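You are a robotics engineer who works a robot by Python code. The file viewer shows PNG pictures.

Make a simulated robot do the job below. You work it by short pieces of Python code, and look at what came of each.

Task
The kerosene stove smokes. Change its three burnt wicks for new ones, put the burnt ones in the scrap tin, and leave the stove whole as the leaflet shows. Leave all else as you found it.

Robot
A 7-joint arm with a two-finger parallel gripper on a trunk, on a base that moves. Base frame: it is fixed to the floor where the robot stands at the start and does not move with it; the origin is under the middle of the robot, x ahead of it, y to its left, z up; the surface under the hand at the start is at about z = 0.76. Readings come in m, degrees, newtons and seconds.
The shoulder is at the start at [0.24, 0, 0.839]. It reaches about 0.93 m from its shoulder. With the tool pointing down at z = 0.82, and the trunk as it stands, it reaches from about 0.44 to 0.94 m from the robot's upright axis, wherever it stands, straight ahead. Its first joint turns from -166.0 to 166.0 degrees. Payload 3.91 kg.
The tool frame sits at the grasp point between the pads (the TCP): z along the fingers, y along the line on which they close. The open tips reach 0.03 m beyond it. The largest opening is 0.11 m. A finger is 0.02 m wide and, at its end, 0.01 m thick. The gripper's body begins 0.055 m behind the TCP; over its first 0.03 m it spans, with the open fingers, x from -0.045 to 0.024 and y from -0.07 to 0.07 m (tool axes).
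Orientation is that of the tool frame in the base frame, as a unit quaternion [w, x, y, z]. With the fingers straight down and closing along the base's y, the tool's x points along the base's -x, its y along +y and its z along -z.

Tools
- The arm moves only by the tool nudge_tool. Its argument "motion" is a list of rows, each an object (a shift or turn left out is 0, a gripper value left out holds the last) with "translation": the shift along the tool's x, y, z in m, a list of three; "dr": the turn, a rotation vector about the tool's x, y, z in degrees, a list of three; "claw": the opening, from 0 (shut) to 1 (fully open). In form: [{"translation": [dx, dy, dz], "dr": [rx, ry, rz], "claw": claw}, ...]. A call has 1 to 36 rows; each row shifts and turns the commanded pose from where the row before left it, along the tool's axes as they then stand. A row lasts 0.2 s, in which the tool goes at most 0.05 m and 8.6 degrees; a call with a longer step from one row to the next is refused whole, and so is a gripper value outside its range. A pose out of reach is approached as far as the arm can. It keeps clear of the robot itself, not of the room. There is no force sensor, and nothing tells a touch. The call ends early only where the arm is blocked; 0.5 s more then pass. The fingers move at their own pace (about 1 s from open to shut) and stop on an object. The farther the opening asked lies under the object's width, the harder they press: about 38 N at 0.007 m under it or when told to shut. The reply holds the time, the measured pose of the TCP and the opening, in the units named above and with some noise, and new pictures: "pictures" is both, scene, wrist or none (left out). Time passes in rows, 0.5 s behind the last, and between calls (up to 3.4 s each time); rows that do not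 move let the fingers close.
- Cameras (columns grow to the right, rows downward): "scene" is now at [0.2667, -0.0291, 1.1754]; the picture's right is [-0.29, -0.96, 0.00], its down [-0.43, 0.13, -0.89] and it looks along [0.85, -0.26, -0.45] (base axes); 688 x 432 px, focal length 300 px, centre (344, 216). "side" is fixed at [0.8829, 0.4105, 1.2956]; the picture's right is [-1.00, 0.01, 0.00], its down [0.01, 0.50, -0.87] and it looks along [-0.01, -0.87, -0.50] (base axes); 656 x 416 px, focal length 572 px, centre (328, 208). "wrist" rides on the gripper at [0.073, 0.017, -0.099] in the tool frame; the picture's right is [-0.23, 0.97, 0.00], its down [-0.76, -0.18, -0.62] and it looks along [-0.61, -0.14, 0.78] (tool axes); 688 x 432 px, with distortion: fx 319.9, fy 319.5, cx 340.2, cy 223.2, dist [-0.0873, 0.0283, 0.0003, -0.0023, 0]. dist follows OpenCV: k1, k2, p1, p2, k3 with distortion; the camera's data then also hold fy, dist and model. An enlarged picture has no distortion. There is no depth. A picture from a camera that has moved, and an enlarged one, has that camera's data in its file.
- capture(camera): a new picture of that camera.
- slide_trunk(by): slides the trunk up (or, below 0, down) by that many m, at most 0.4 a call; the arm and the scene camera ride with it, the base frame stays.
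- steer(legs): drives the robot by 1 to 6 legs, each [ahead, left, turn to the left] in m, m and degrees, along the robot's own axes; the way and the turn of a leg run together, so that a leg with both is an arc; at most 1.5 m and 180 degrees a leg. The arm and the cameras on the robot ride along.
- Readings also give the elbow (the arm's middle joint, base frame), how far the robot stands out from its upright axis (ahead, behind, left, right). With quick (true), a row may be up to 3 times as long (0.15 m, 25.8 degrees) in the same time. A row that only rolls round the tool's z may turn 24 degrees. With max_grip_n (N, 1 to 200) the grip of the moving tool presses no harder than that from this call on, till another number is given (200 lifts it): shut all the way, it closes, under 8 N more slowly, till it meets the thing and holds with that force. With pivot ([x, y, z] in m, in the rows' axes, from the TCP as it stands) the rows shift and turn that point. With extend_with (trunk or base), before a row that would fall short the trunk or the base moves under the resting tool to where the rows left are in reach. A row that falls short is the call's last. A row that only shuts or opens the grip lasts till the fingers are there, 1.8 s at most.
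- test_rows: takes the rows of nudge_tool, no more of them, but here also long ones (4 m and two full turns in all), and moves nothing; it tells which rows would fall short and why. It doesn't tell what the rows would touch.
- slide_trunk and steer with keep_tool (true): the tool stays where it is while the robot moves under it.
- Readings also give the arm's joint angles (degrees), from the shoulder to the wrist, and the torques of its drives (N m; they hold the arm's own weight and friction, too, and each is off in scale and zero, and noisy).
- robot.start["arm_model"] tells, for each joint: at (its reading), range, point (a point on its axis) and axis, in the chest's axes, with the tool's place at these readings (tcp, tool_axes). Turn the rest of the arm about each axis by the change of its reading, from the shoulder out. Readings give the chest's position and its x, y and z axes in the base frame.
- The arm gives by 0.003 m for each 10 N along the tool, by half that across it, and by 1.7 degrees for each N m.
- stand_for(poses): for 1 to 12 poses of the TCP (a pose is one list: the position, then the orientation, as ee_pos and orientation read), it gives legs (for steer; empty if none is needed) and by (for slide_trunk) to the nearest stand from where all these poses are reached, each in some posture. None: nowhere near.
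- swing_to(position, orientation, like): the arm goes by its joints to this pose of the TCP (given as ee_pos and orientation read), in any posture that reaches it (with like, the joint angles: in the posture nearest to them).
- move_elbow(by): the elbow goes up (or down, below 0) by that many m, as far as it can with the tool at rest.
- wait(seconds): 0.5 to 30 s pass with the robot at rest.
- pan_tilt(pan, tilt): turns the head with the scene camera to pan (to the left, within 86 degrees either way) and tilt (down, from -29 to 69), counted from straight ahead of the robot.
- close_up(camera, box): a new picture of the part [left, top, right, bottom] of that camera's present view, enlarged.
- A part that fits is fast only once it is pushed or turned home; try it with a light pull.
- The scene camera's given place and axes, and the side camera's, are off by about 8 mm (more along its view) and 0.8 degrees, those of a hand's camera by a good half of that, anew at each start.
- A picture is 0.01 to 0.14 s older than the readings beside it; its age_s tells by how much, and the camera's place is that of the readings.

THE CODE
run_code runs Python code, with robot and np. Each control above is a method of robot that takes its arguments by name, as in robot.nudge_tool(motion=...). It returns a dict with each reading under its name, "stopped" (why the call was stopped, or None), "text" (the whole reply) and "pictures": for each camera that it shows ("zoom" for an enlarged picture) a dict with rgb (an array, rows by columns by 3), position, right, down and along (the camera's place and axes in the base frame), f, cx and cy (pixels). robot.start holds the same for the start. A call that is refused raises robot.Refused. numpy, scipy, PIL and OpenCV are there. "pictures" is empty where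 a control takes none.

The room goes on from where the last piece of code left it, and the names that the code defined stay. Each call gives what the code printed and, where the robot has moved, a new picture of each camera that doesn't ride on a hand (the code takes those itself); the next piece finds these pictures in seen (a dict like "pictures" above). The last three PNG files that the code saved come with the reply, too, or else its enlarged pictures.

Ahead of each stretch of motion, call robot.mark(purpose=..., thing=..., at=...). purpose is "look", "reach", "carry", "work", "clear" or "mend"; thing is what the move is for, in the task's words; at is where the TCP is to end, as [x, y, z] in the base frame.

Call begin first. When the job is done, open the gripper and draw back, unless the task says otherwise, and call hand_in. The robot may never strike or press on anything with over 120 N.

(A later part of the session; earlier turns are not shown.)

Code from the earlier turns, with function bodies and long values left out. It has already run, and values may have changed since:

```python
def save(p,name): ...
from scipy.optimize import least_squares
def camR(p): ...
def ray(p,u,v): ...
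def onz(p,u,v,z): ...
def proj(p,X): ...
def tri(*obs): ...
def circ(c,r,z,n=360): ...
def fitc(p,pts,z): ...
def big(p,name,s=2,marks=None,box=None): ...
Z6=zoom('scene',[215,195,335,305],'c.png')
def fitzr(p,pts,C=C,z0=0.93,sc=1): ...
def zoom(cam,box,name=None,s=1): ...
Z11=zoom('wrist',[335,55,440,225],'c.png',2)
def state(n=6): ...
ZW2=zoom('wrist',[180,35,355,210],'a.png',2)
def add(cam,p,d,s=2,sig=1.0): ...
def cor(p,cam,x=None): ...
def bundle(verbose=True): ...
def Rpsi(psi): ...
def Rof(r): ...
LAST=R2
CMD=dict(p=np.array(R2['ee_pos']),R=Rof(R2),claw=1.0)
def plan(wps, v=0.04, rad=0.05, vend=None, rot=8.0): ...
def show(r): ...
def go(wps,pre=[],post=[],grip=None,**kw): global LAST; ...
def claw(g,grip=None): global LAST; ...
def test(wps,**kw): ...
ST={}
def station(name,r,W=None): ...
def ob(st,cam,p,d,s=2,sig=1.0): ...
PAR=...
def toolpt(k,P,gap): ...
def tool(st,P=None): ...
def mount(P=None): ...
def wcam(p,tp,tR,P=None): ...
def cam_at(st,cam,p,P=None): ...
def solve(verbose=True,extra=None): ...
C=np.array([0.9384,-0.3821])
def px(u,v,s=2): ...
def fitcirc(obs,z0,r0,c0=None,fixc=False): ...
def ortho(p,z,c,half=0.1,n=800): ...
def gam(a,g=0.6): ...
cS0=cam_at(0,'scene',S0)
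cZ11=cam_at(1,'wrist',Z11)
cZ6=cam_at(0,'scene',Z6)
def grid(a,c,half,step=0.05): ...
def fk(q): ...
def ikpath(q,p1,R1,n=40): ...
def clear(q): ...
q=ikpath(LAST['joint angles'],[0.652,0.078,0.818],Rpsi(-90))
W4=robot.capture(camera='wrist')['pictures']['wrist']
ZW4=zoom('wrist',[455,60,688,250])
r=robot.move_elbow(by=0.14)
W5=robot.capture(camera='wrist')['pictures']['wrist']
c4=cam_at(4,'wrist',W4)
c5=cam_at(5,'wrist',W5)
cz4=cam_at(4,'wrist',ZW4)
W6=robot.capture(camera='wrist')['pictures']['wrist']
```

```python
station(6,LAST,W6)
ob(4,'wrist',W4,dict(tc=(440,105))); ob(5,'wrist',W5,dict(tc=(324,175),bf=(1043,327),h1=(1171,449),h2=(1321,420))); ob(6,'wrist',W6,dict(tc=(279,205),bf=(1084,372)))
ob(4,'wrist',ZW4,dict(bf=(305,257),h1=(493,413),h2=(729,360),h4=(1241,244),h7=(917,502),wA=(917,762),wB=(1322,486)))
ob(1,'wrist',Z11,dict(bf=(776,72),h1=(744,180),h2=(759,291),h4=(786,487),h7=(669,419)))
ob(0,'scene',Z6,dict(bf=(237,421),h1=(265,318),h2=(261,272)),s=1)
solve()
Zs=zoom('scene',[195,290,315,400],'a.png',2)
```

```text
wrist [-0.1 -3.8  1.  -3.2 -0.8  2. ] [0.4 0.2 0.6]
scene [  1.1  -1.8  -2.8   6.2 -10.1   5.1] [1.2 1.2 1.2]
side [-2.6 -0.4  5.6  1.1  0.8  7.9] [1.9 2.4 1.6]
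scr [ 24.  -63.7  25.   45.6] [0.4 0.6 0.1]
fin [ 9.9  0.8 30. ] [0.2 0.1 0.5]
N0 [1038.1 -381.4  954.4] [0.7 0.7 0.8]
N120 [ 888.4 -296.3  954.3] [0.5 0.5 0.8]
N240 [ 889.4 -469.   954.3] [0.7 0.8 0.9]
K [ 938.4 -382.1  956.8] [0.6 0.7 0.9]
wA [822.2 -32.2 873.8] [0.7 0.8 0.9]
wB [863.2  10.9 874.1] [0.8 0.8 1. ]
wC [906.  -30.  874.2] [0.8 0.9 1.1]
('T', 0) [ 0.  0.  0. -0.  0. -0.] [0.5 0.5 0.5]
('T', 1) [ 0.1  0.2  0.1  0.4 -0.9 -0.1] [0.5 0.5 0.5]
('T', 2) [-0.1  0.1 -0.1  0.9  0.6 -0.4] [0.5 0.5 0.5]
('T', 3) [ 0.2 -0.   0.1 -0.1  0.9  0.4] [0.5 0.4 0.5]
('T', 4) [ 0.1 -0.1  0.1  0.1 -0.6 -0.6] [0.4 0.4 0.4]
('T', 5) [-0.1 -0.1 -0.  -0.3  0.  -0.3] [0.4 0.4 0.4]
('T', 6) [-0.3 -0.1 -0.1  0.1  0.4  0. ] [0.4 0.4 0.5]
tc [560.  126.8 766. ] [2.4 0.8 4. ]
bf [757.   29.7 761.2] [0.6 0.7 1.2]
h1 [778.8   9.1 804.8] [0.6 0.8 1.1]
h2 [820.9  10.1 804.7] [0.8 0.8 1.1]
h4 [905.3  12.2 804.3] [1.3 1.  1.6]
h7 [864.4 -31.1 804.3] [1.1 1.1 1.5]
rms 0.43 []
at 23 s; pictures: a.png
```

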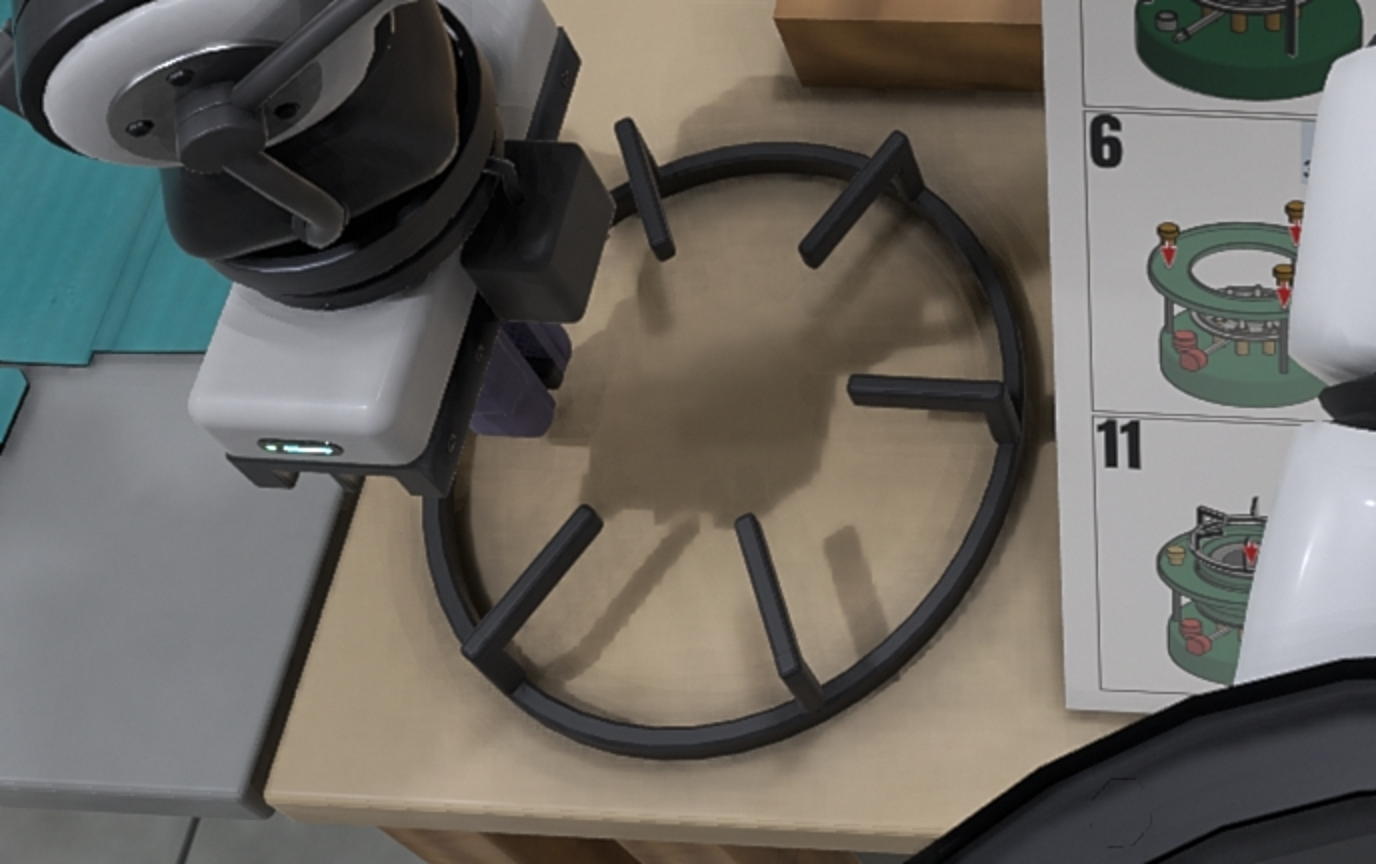

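```python
go([([0.652,0.079,0.8155],None,None)])
TRIV_DOWN=CMD['p'].copy()
robot.mark(purpose='clear',thing='pan support',at=[0.652,0.079,0.89])
claw(0.25)
W7=robot.capture(camera='wrist')['pictures']['wrist']; station(7,LAST,W7)
robot.mark(purpose='reach',thing='green casing of the stove',at=[0.869,-0.3825,0.962])
rows,end=plan([([0.652,0.079,0.92],None,None),([0.865,0.03,0.99],None,None),([0.869,-0.3825,1.025],None,0.065),([0.869,-0.3825,0.994],None,None)],v=[0.035,0.045,0.045,0.02],rad=[0.05,0.1,0.025])
print(len(rows))
go([([0.652,0.079,0.92],None,None),([0.865,0.03,0.99],None,None),([0.869,-0.3825,1.025],None,0.065),([0.869,-0.3825,0.994],None,None)],v=[0.035,0.045,0.045,0.02],rad=[0.05,0.1,0.025])
W8=robot.capture(camera='wrist')['pictures']['wrist']; station(8,LAST,W8)
ZW8=zoom('wrist',[260,110,420,210],'a.png',2)
ZD8=zoom('side',[275,110,385,180],'b.png',2)
big(W8,'c.png',2)
```

```text
t 23.0 pos [0.6503, 0.0773, 0.8184] err mm [-1.7 -1.7  2.9] rot err [ 0.  0. -0.] gap 0.0056 stopped None
   q [11.0, 100.6, -116.2, 129.0, -98.3, 63.0, 27.4] tq [-0.94, 13.95, 5.29, 0.26, 0.37, 0.26, -0.02] elbow [0.7677, -0.2219, 1.1908] chest z 1.1398
t 23.9 pos [0.6506, 0.0775, 0.8141] err mm [-1.4 -1.5 -1.4] rot err [ 0.  0. -0.] gap 0.0275 stopped None
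   q [10.8, 100.4, -116.6, 128.9, -98.7, 62.9, 27.6] tq [0.33, 16.02, 7.47, 1.39, 0.01, 0.13, 0.07] elbow [0.7664, -0.2209, 1.1898] chest z 1.1395
19
t 28.0 pos [0.868, -0.3818, 0.9934] err mm [-1.   0.7 -0.6] rot err [ 0.16 -0.16 -0.  ] gap 0.0068 stopped None
   q [75.5, 103.4, -91.6, 103.1, -77.3, 85.2, -63.3] tq [-0.2, 19.37, 9.48, -1.72, -0.07, -0.01, 0.03] elbow [0.528, -0.5158, 1.2169] chest z 1.1376
at 28 s; pictures: scene, side, a.png, b.png, c.png
```

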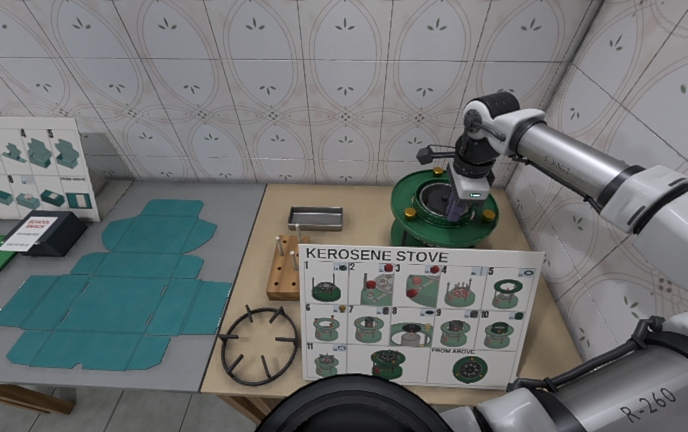

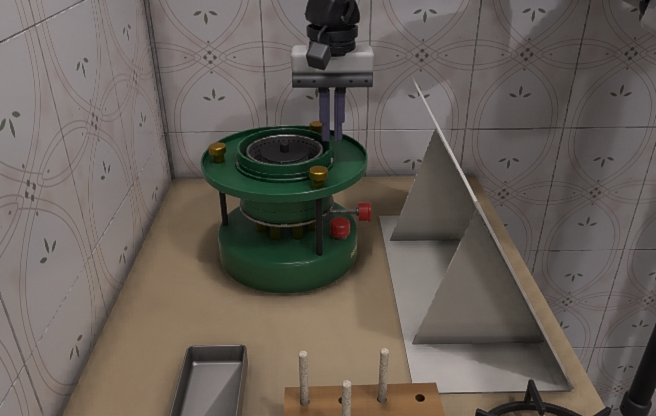

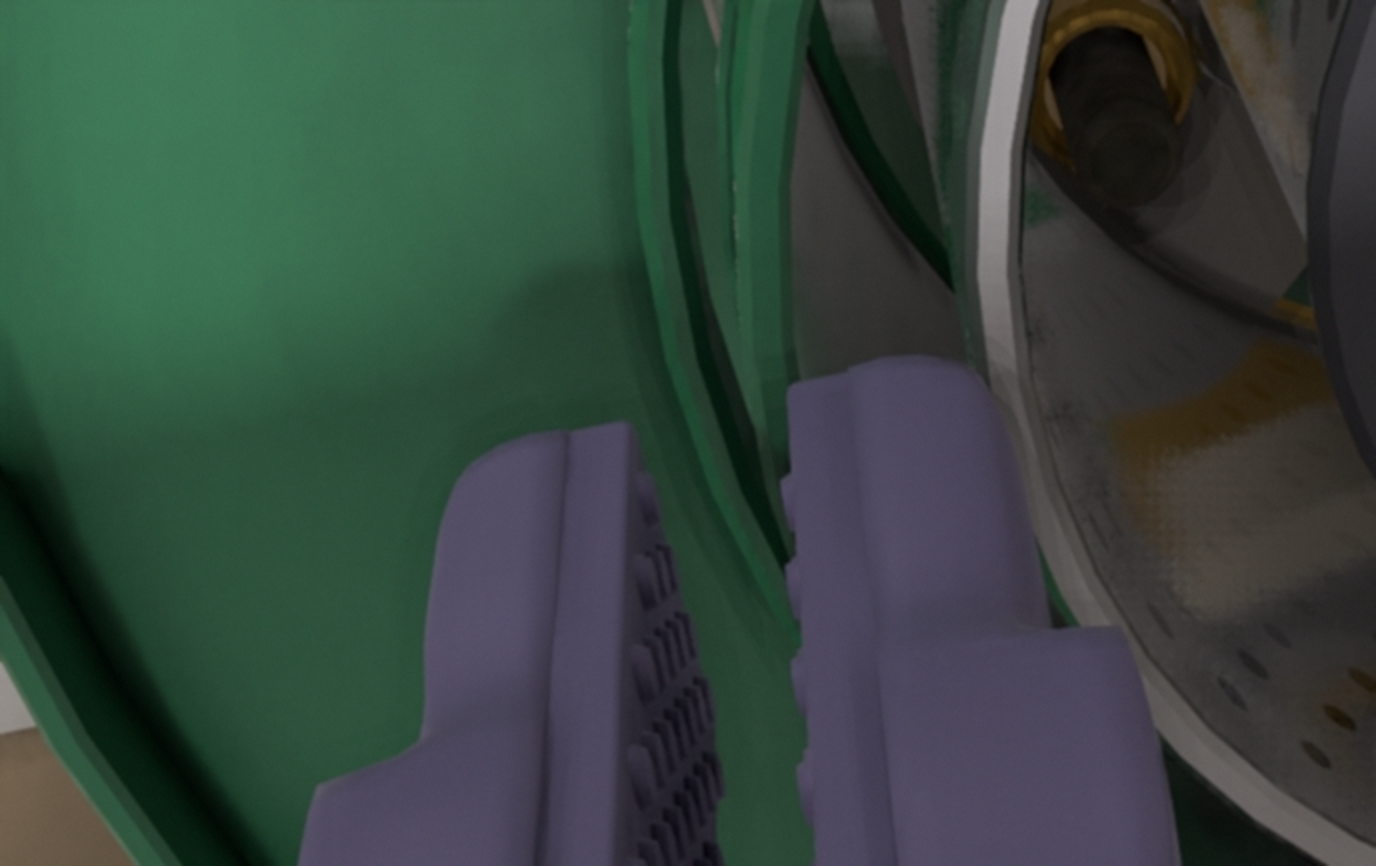

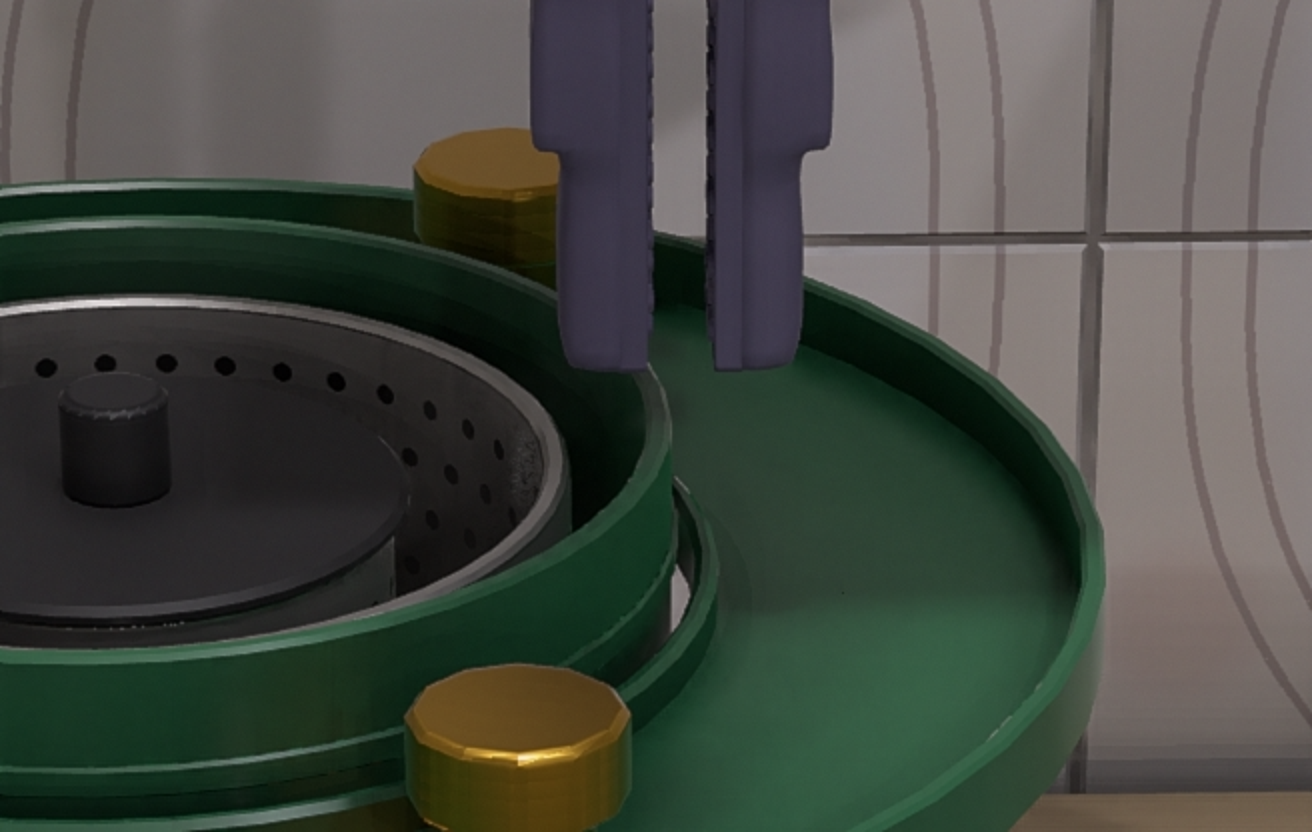

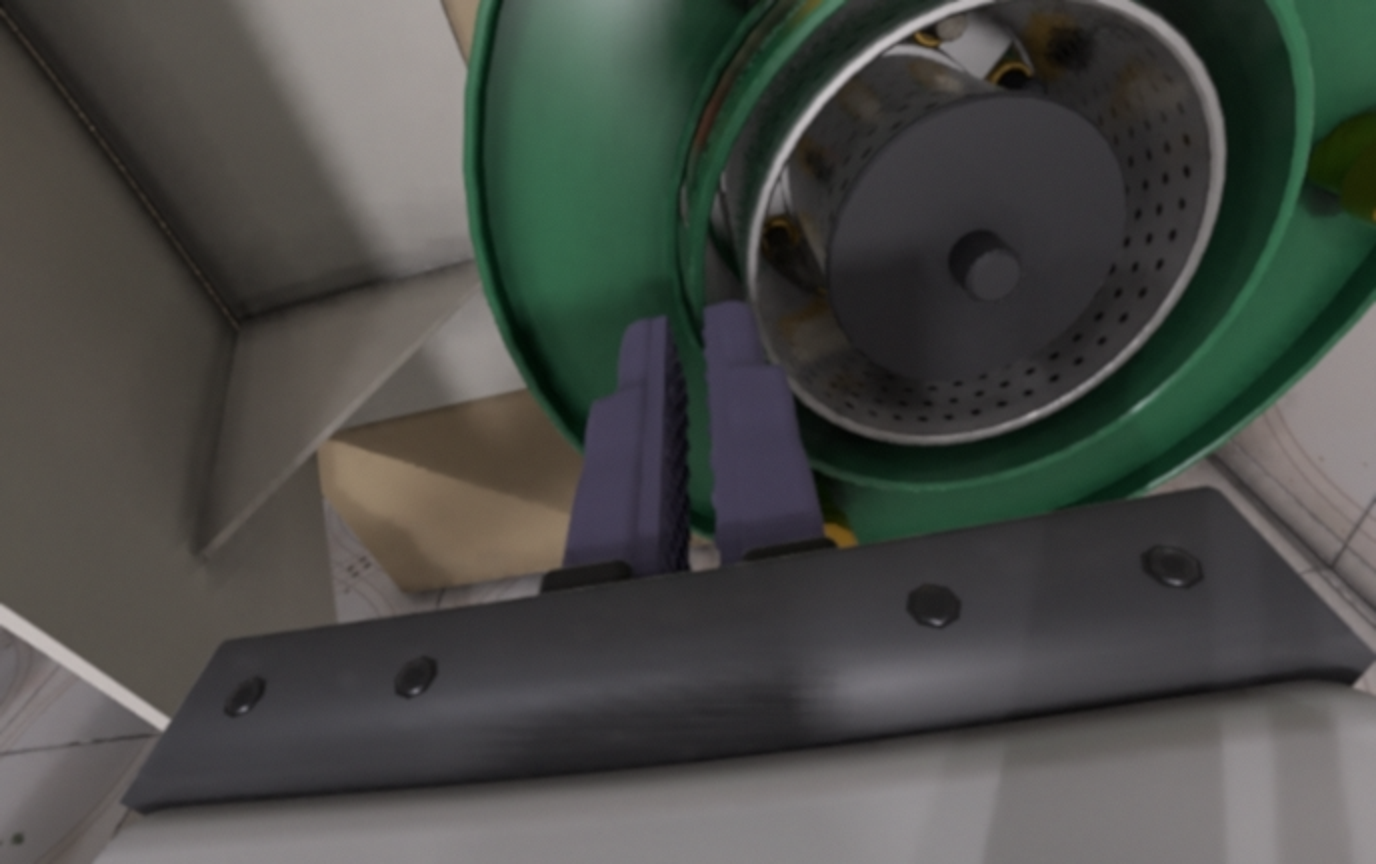

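```python
from scipy.ndimage import map_coordinates, gaussian_filter1d
def polar(p,c,z,rs,angs,chan=None):
    A,Rr=np.meshgrid(np.radians(angs),rs,indexing='ij')
    U=proj(p,np.c_[(c[0]+Rr*np.cos(A)).ravel(),(c[1]+Rr*np.sin(A)).ravel(),np.full(A.size,z)])
    im=p['rgb'].astype(float); im=im.mean(2) if chan is None else im@np.array(chan)
    return map_coordinates(im,[U[:,1],U[:,0]],order=1,cval=np.nan).reshape(A.shape)
def edgefit(p,c,z,r,sign,angs,w=0.002,chan=None,fixr=False,it=2):
    c=np.array(c[:2],float); angs=np.array(angs,float)
    for _ in range(it):
        rs=np.linspace(r-w,r+w,81); I=polar(p,c,z,rs,angs,chan); ok=~np.isnan(I).any(1)
        G=sign*gaussian_filter1d(I[ok],2,axis=1,order=1); re=rs[G.argmax(1)]; a=np.radians(angs[ok])
        P=c+np.c_[re*np.cos(a),re*np.sin(a)]
        s=least_squares(lambda x:(np.linalg.norm(P-x[:2],axis=1)-(r if fixr else x[2]))*1000,[*c,r],loss='cauchy',f_scale=0.2,x_scale=1e-3)
        c=s.x[:2]; r=r if fixr else s.x[2]; w=max(w*0.6,0.001)
    return c,round(float(r),5),np.median(np.abs(s.fun)).round(2),int(ok.sum())
ZW8b=zoom('wrist',[330,0,688,260])
ob(8,'wrist',W8,dict(K=(992,273))); ob(8,'side',ZD8,dict(K=(114,393),N120=(518,708),fR=(648,370),fL=(715,370)),sig=2); ob(8,'wrist',ZW8,dict(fR=(787,386),fL=(629,421)),sig=2)
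solve(False); print(tool(8)[0],PAR['K'])
c8=cam_at(8,'wrist',ZW8b)
print('sleeve outer',edgefit(c8,C,0.9464,0.057,-1,np.arange(-130,180,3)))
print('sleeve inner',edgefit(c8,C,0.9464,0.0542,1,np.arange(-130,180,3)))
print('lid',edgefit(c8,C,0.9438,0.0367,-1,np.arange(-180,180,3)))
cW2=cam_at(2,'wrist',ZW2)
print('sleeve outer',edgefit(cW2,C,0.9464,0.057,-1,np.arange(-180,180,3)))
print('sleeve inner',edgefit(cW2,C,0.9464,0.0542,1,np.arange(-180,180,3)))
big(c8,'a.png',2,marks=[(circ(C,0.057,0.9464,90),'red'),(circ(C,0.0705,0.952,90),'yellow'),(circ(C,0.0367,0.9438,60),'cyan')])
```

```text
rms 0.46 []
[ 0.868  -0.3821  0.9935] [ 0.9383 -0.3818  0.9568]
sleeve outer (array([ 0.939, -0.383]), 0.0564, np.float64(0.05), 91)
sleeve inner (array([ 0.9385, -0.3823]), 0.05381, np.float64(0.09), 97)
lid (array([ 0.9388, -0.3828]), 0.03597, np.float64(0.09), 120)
sleeve outer (array([ 0.9399, -0.3831]), 0.05665, np.float64(0.11), 120)
sleeve inner (array([ 0.9394, -0.3827]), 0.05403, np.float64(0.28), 120)
at 28 s; pictures: a.png
```

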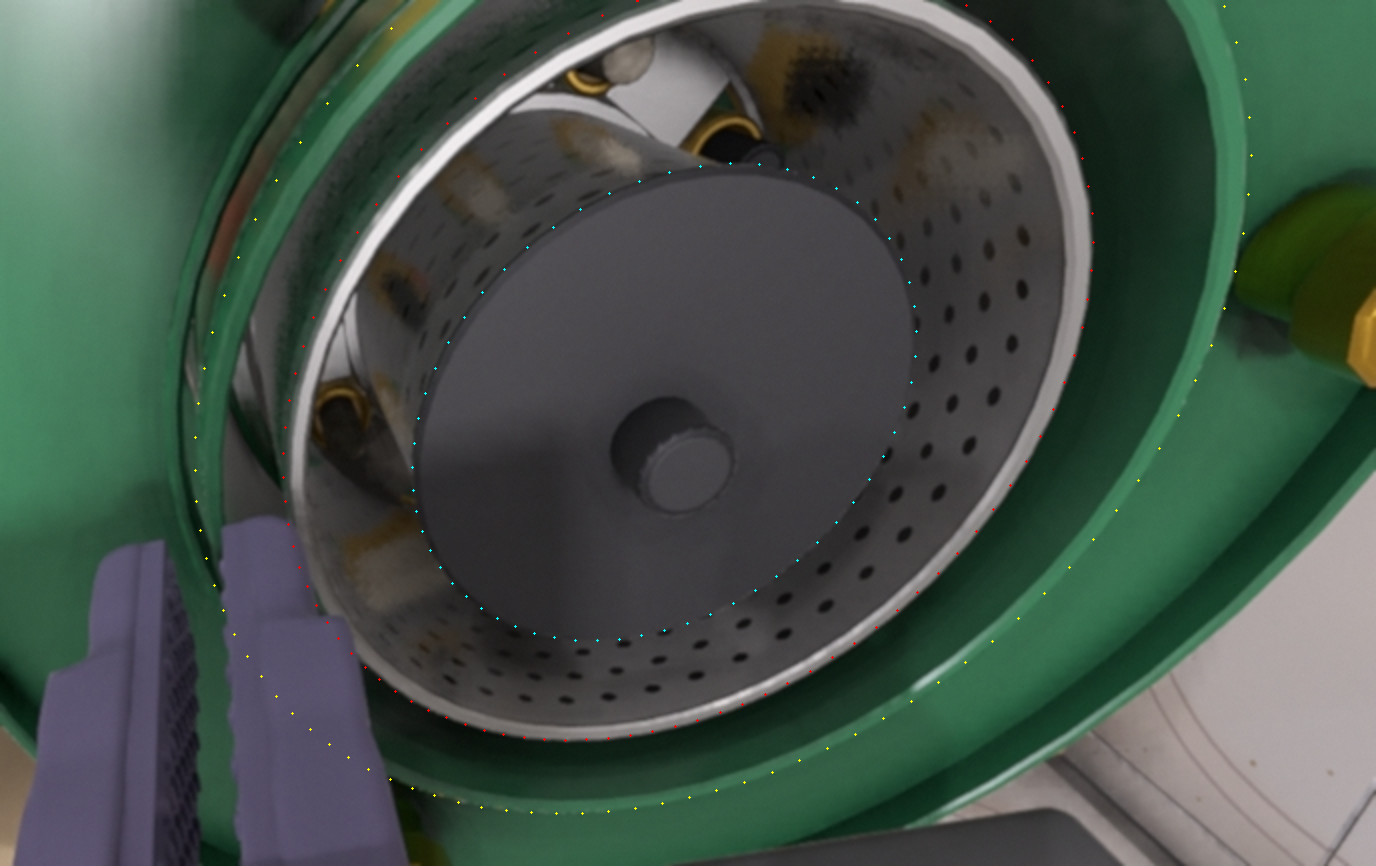

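```python
C=np.array([0.9386,-0.3824])
robot.mark(purpose='reach',thing='outer perforated sleeve',at=[0.9386,-0.3824,0.955])
go([([0.905,-0.3826,1.003],None,0.712),([0.9386,-0.3826,0.995],None,None)],v=0.02,rad=0.03)
def wshot(st=None):
    W=robot.capture(camera='wrist')['pictures']['wrist']
    st=max(ST)+1 if st is None else st
    station(st,LAST,W); return st,W
st,W9=wshot()
ZW9=zoom('wrist',[150,10,530,250]); c9=cam_at(st,'wrist',ZW9)
print('sleeve outer',edgefit(c9,C,0.9464,0.0566,-1,np.r_[20:160:3,-140:-40:3]))
print('lid',edgefit(c9,C,0.9438,0.036,-1,np.r_[20:160:3,-140:-40:3]))
big(ZW9,'a.png',2)
ZD9=zoom('side',[230,105,340,175],'b.png',2)
```

```text
t 29.4 pos [0.9379, -0.3832, 0.9945] err mm [-0.7 -0.6 -0.5] rot err [0.08 0.08 0.16] gap 0.0788 stopped None
   q [64.7, 102.1, -93.5, 87.8, -77.5, 87.0, -67.9] tq [0.56, 21.87, 9.53, -1.81, -0.08, -0.04, 0.05] elbow [0.5917, -0.4886, 1.2106] chest z 1.1375
sleeve outer (array([ 0.9389, -0.3849]), 0.05654, np.float64(0.04), 81)
lid (array([ 0.9389, -0.3848]), 0.03617, np.float64(0.06), 81)
at 29 s; pictures: scene, side, a.png, b.png
```

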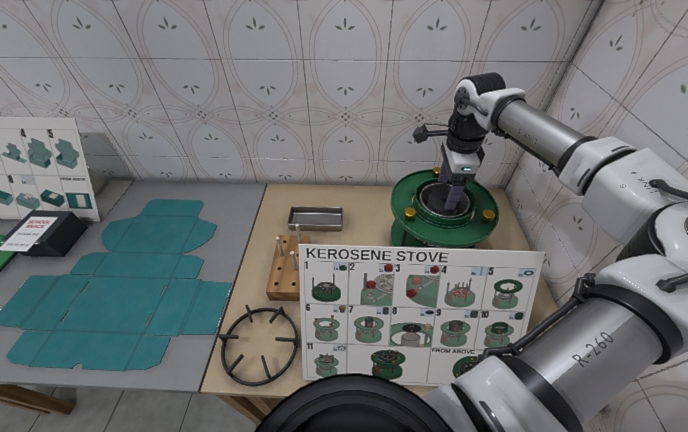

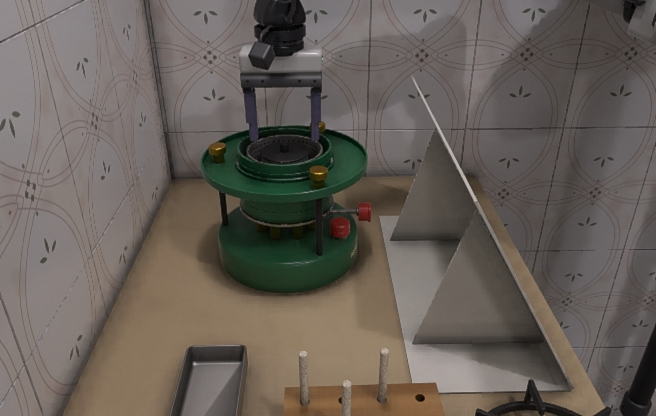

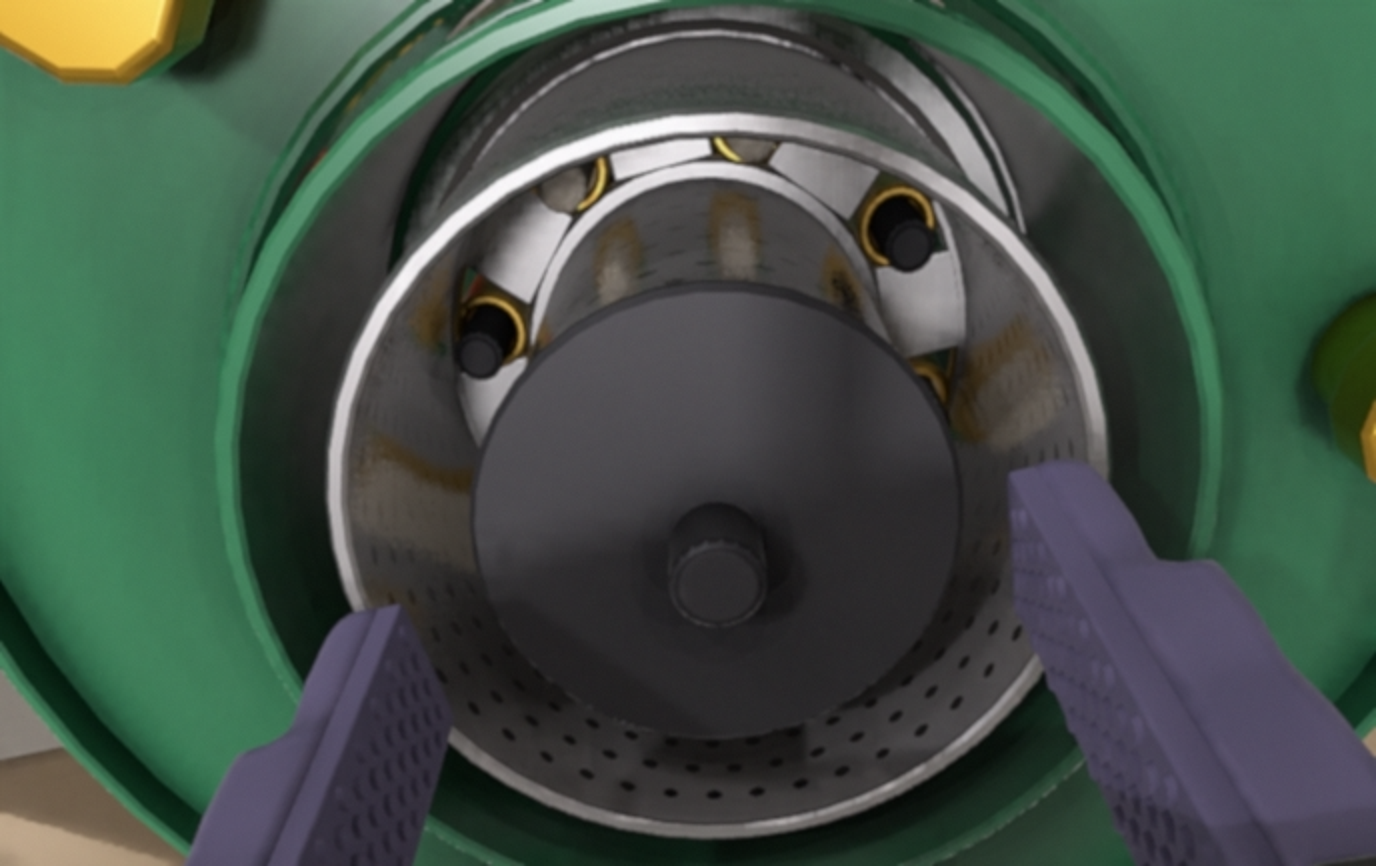

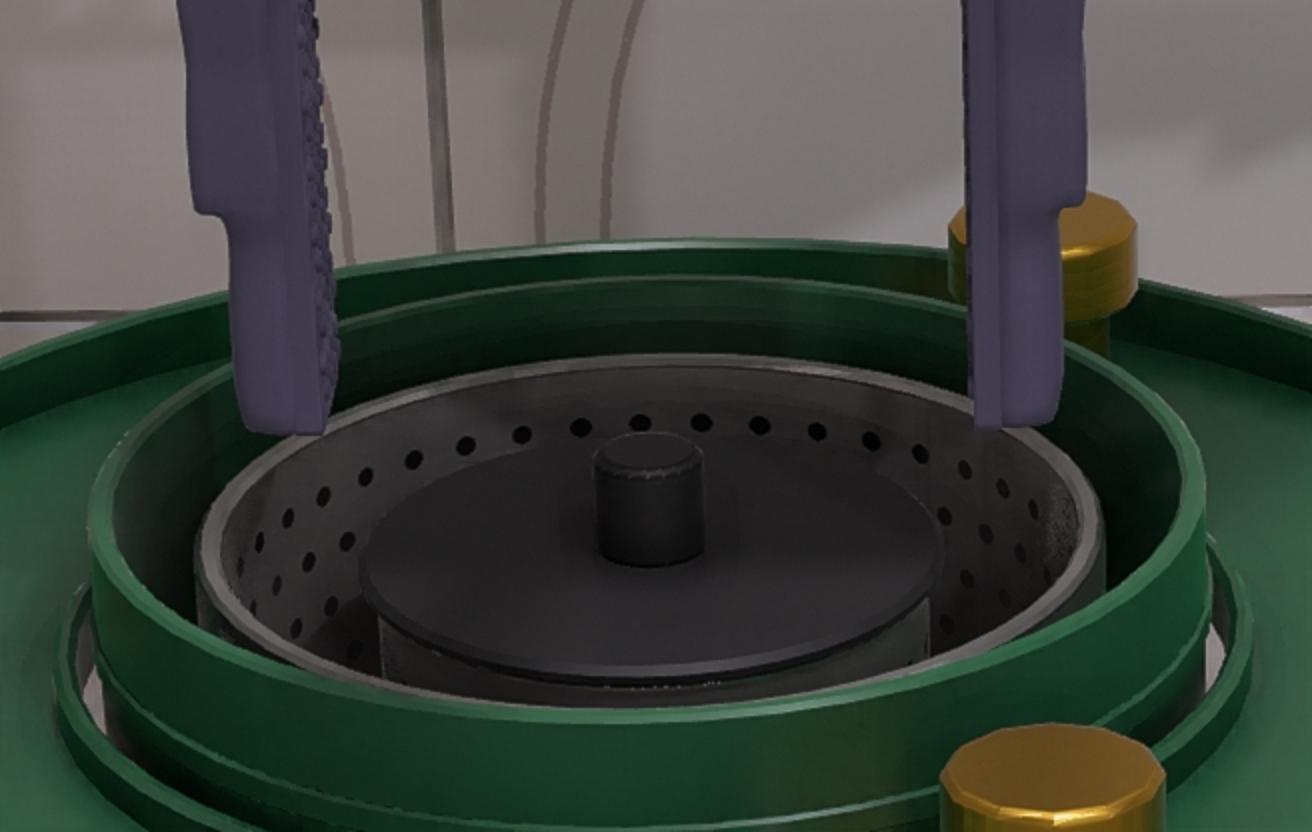

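```python
go([([0.9393,-0.3841,0.978],None,None),([0.9393,-0.3841,0.9555],None,None)],v=0.015,rad=0.005)
st,W10=wshot()
ZW10=zoom('wrist',[120,20,560,300]); c10=cam_at(st,'wrist',ZW10)
print('sleeve outer',edgefit(c10,C,0.9464,0.0566,-1,np.r_[20:160:3]))
print('lid',edgefit(c10,C,0.9438,0.036,-1,np.r_[20:160:3,-140:-40:3]))
claw(0.85)
ZW10b=zoom('wrist',[120,20,560,300],'a.png',2)
ZD10=zoom('side',[230,105,340,175],'b.png',2)
```

```text
t 30.6 pos [0.9376, -0.3828, 0.9559] err mm [-1.7  1.3  0.4] rot err [ 0.08 -0.08  0.16] gap 0.0788 stopped None
   q [64.6, 99.3, -96.2, 88.5, -80.3, 83.9, -67.4] tq [0.05, 21.24, 9.48, -1.07, 0.03, 0.07, 0.04] elbow [0.5926, -0.4879, 1.1921] chest z 1.1376
sleeve outer (array([ 0.9384, -0.3841]), 0.05696, np.float64(0.03), 47)
lid (array([ 0.9385, -0.3838]), 0.03634, np.float64(0.08), 81)
t 35.8 pos [0.9376, -0.3827, 0.9559] err mm [-1.7  1.4  0.4] rot err [0.08 0.08 0.08] gap 0.088 stopped None
   q [64.6, 99.3, -96.2, 88.4, -80.3, 84.0, -67.4] tq [0.34, 21.62, 9.47, -1.78, -0.09, 0.09, 0.03] elbow [0.5926, -0.4879, 1.1921] chest z 1.1375
at 36 s; pictures: scene, side, a.png, b.png
```

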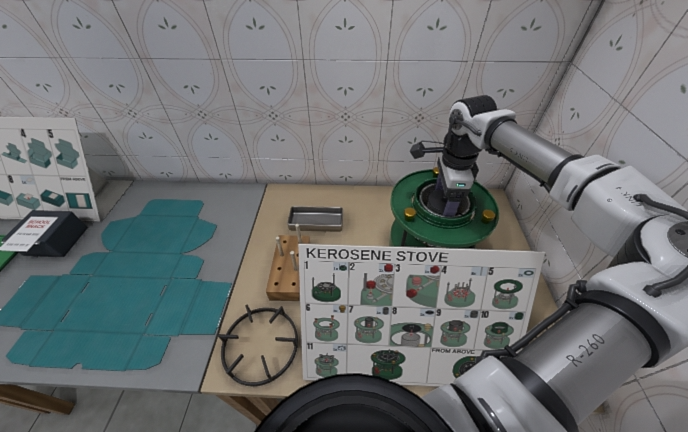

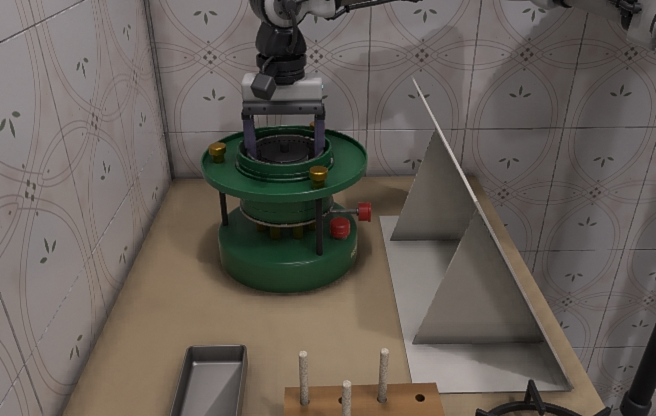

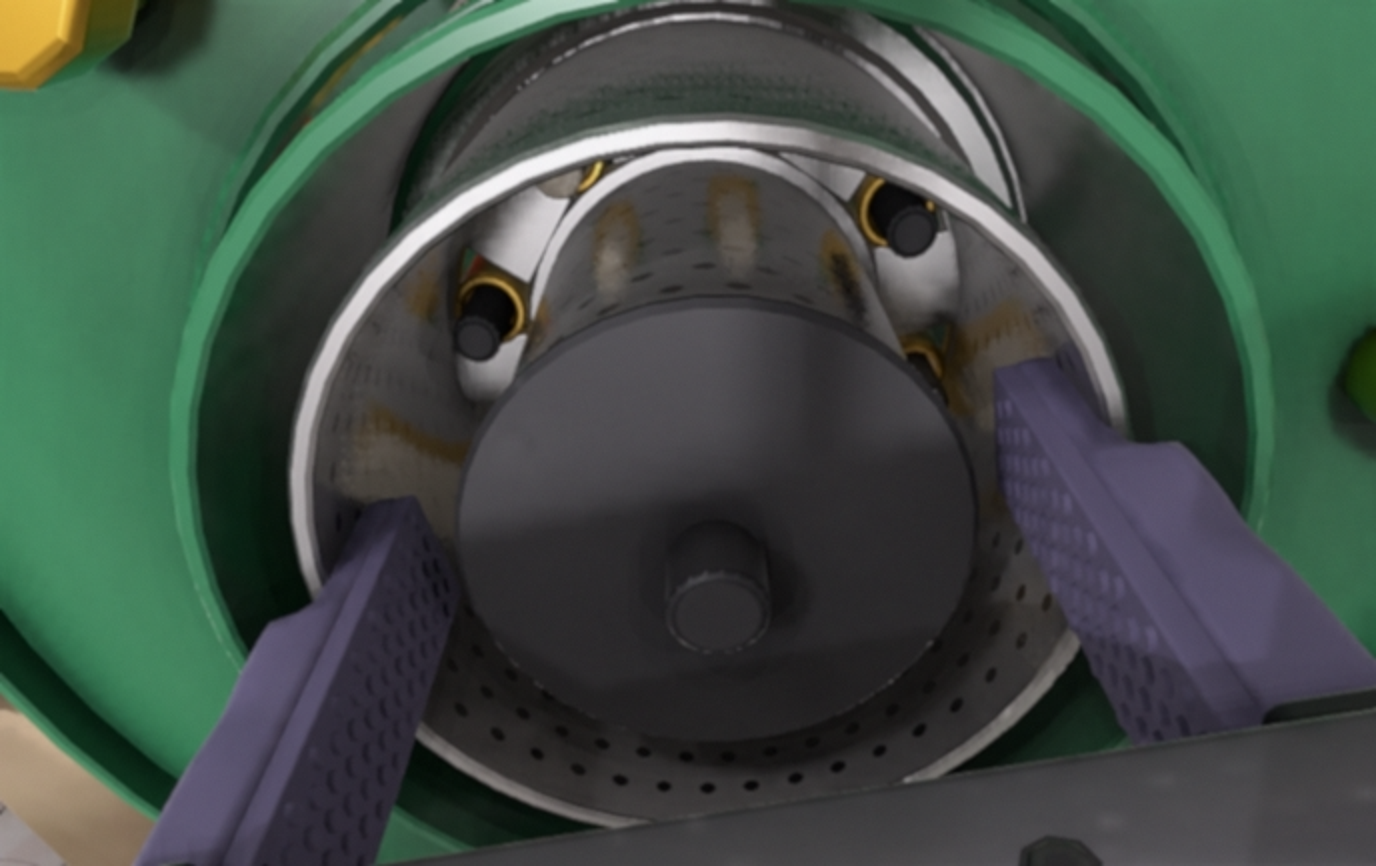

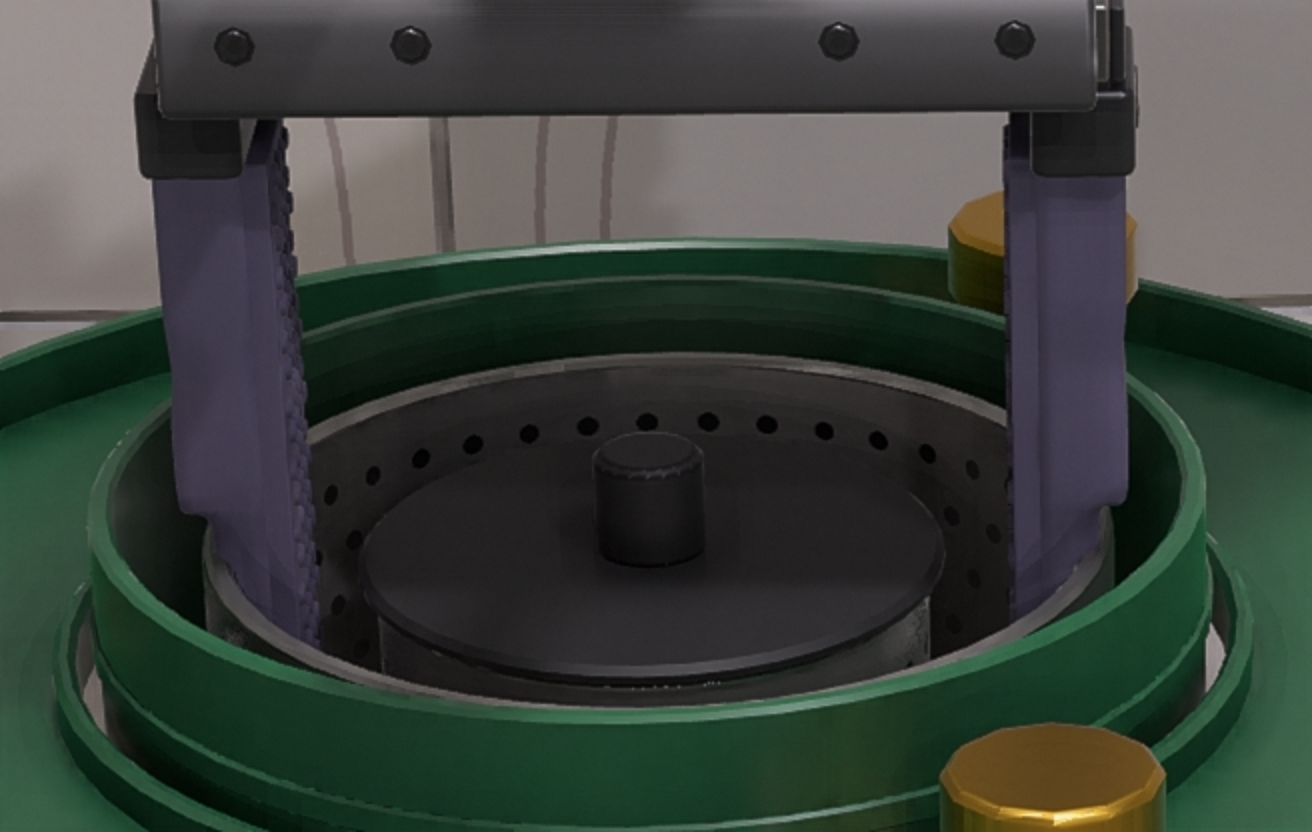

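```python
OS_pick=np.array(LAST['ee_pos']); OS_cmd=CMD['p'].copy()
robot.mark(purpose='carry',thing='outer perforated sleeve, to the table beside the tin',at=[1.068,-0.215,0.863])
go([([0.9390,-0.3835,0.975],None,None),([0.9388,-0.383,1.08],None,None)],v=[0.012,0.035],rad=0.005)
st,W11=wshot(); big(W11,'a.png',2)
ZD11=zoom('side',[190,30,390,200],'b.png',2); stOS=st
```

```text
t 37.4 pos [0.9376, -0.3822, 1.078] err mm [-1.2  0.8 -2. ] rot err [ 0.08 -0.08  0.16] gap 0.088 stopped None
   q [64.3, 108.0, -88.0, 84.0, -72.2, 93.5, -69.7] tq [-0.34, 21.83, 9.92, -3.35, 0.06, 0.15, -0.03] elbow [0.5881, -0.4723, 1.2497] chest z 1.1375
at 37 s; pictures: scene, side, a.png, b.png
```

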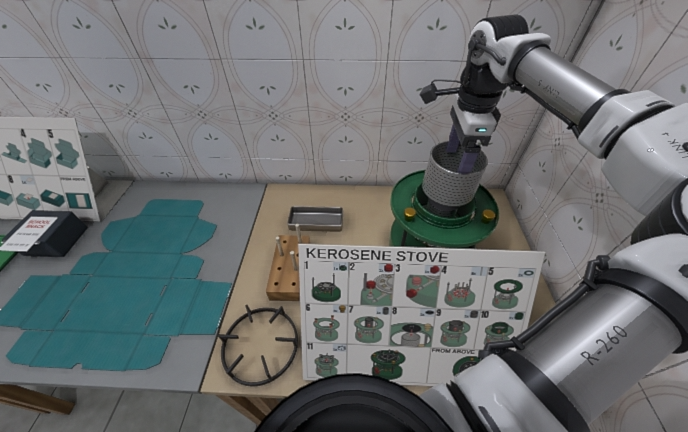

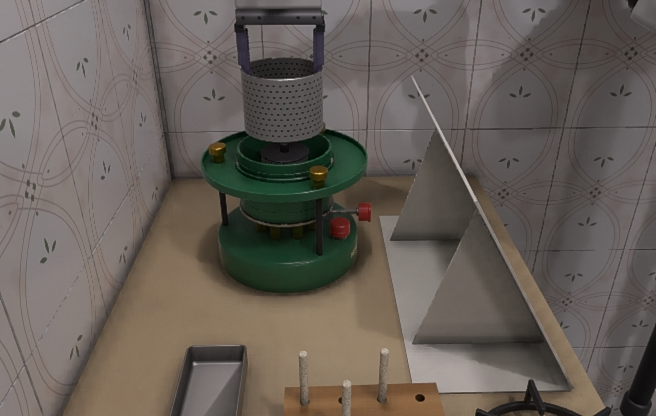

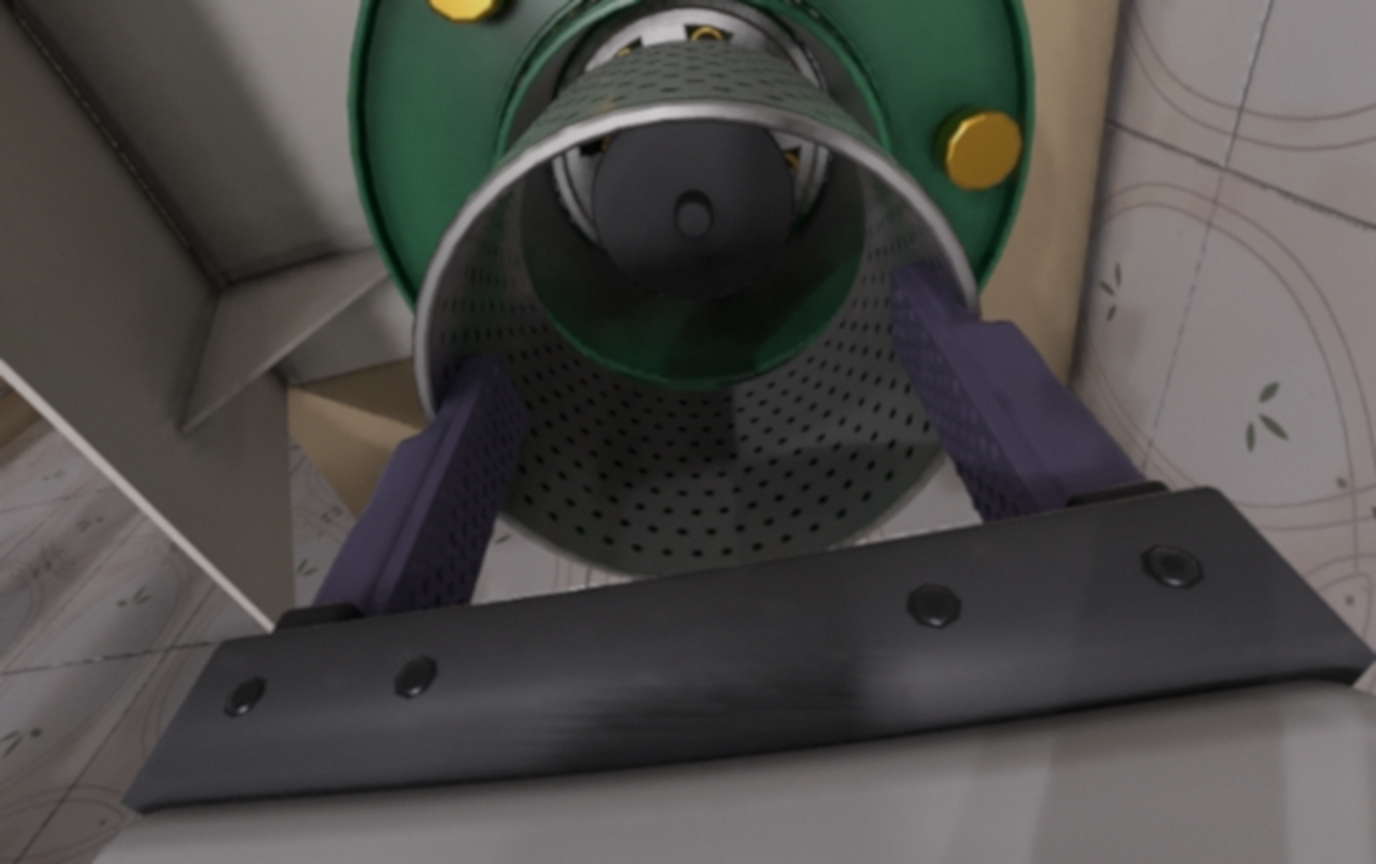

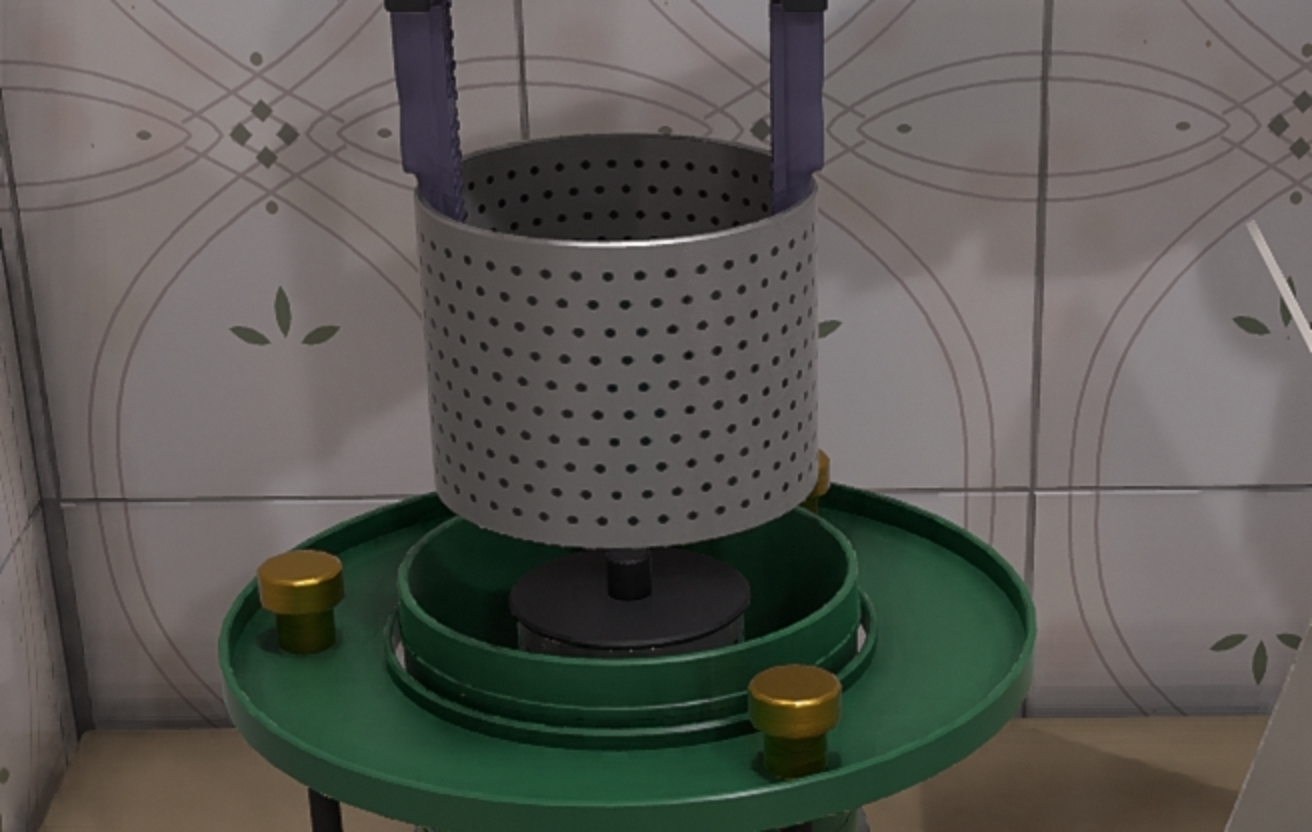

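```python
def ony(p,u,v,y):
    o,d=ray(p,u,v); return o+d*(y-o[1])/d[1]
def side(p): return cor(p,'side',PAR['side'])
c=side(ZD11); t_=ony(c,*px(612,245),-0.3822+0.057); b_=ony(c,*px(630,548),-0.3822+0.057); print(t_,b_)
OS_len=t_[2]-b_[2]; drop=LAST['ee_pos'][2]-b_[2]; print(OS_len,drop)
OS_xy=np.array([1.068,-0.213]); zd=0.7605+drop
go([([*OS_xy,1.08],None,None),([*OS_xy,zd+0.02],None,None)],v=[0.04,0.04],rad=0.02)
print(clear(LAST['joint angles']))
st,W12=wshot(); big(W12,'a.png',2)
```

```text
[ 0.9354 -0.3252  1.0699] [ 0.9344 -0.3252  0.9828]
0.08707117638647932 0.09519151632316136
t 40.6 pos [1.0686, -0.213, 0.8736] err mm [ 0.6  0.  -2.1] rot err [ 0.08 -0.08  0.16] gap 0.088 stopped None
   q [31.6, 90.9, -101.7, 59.4, -83.1, 80.2, -63.1] tq [0.14, 27.43, 8.47, -1.01, 0.1, 0.14, 0.01] elbow [0.7356, -0.3428, 1.1347] chest z 1.1375
(np.float64(0.108), array([ 0.7359, -0.3408,  1.1375]))
at 41 s; pictures: scene, side, a.png
```

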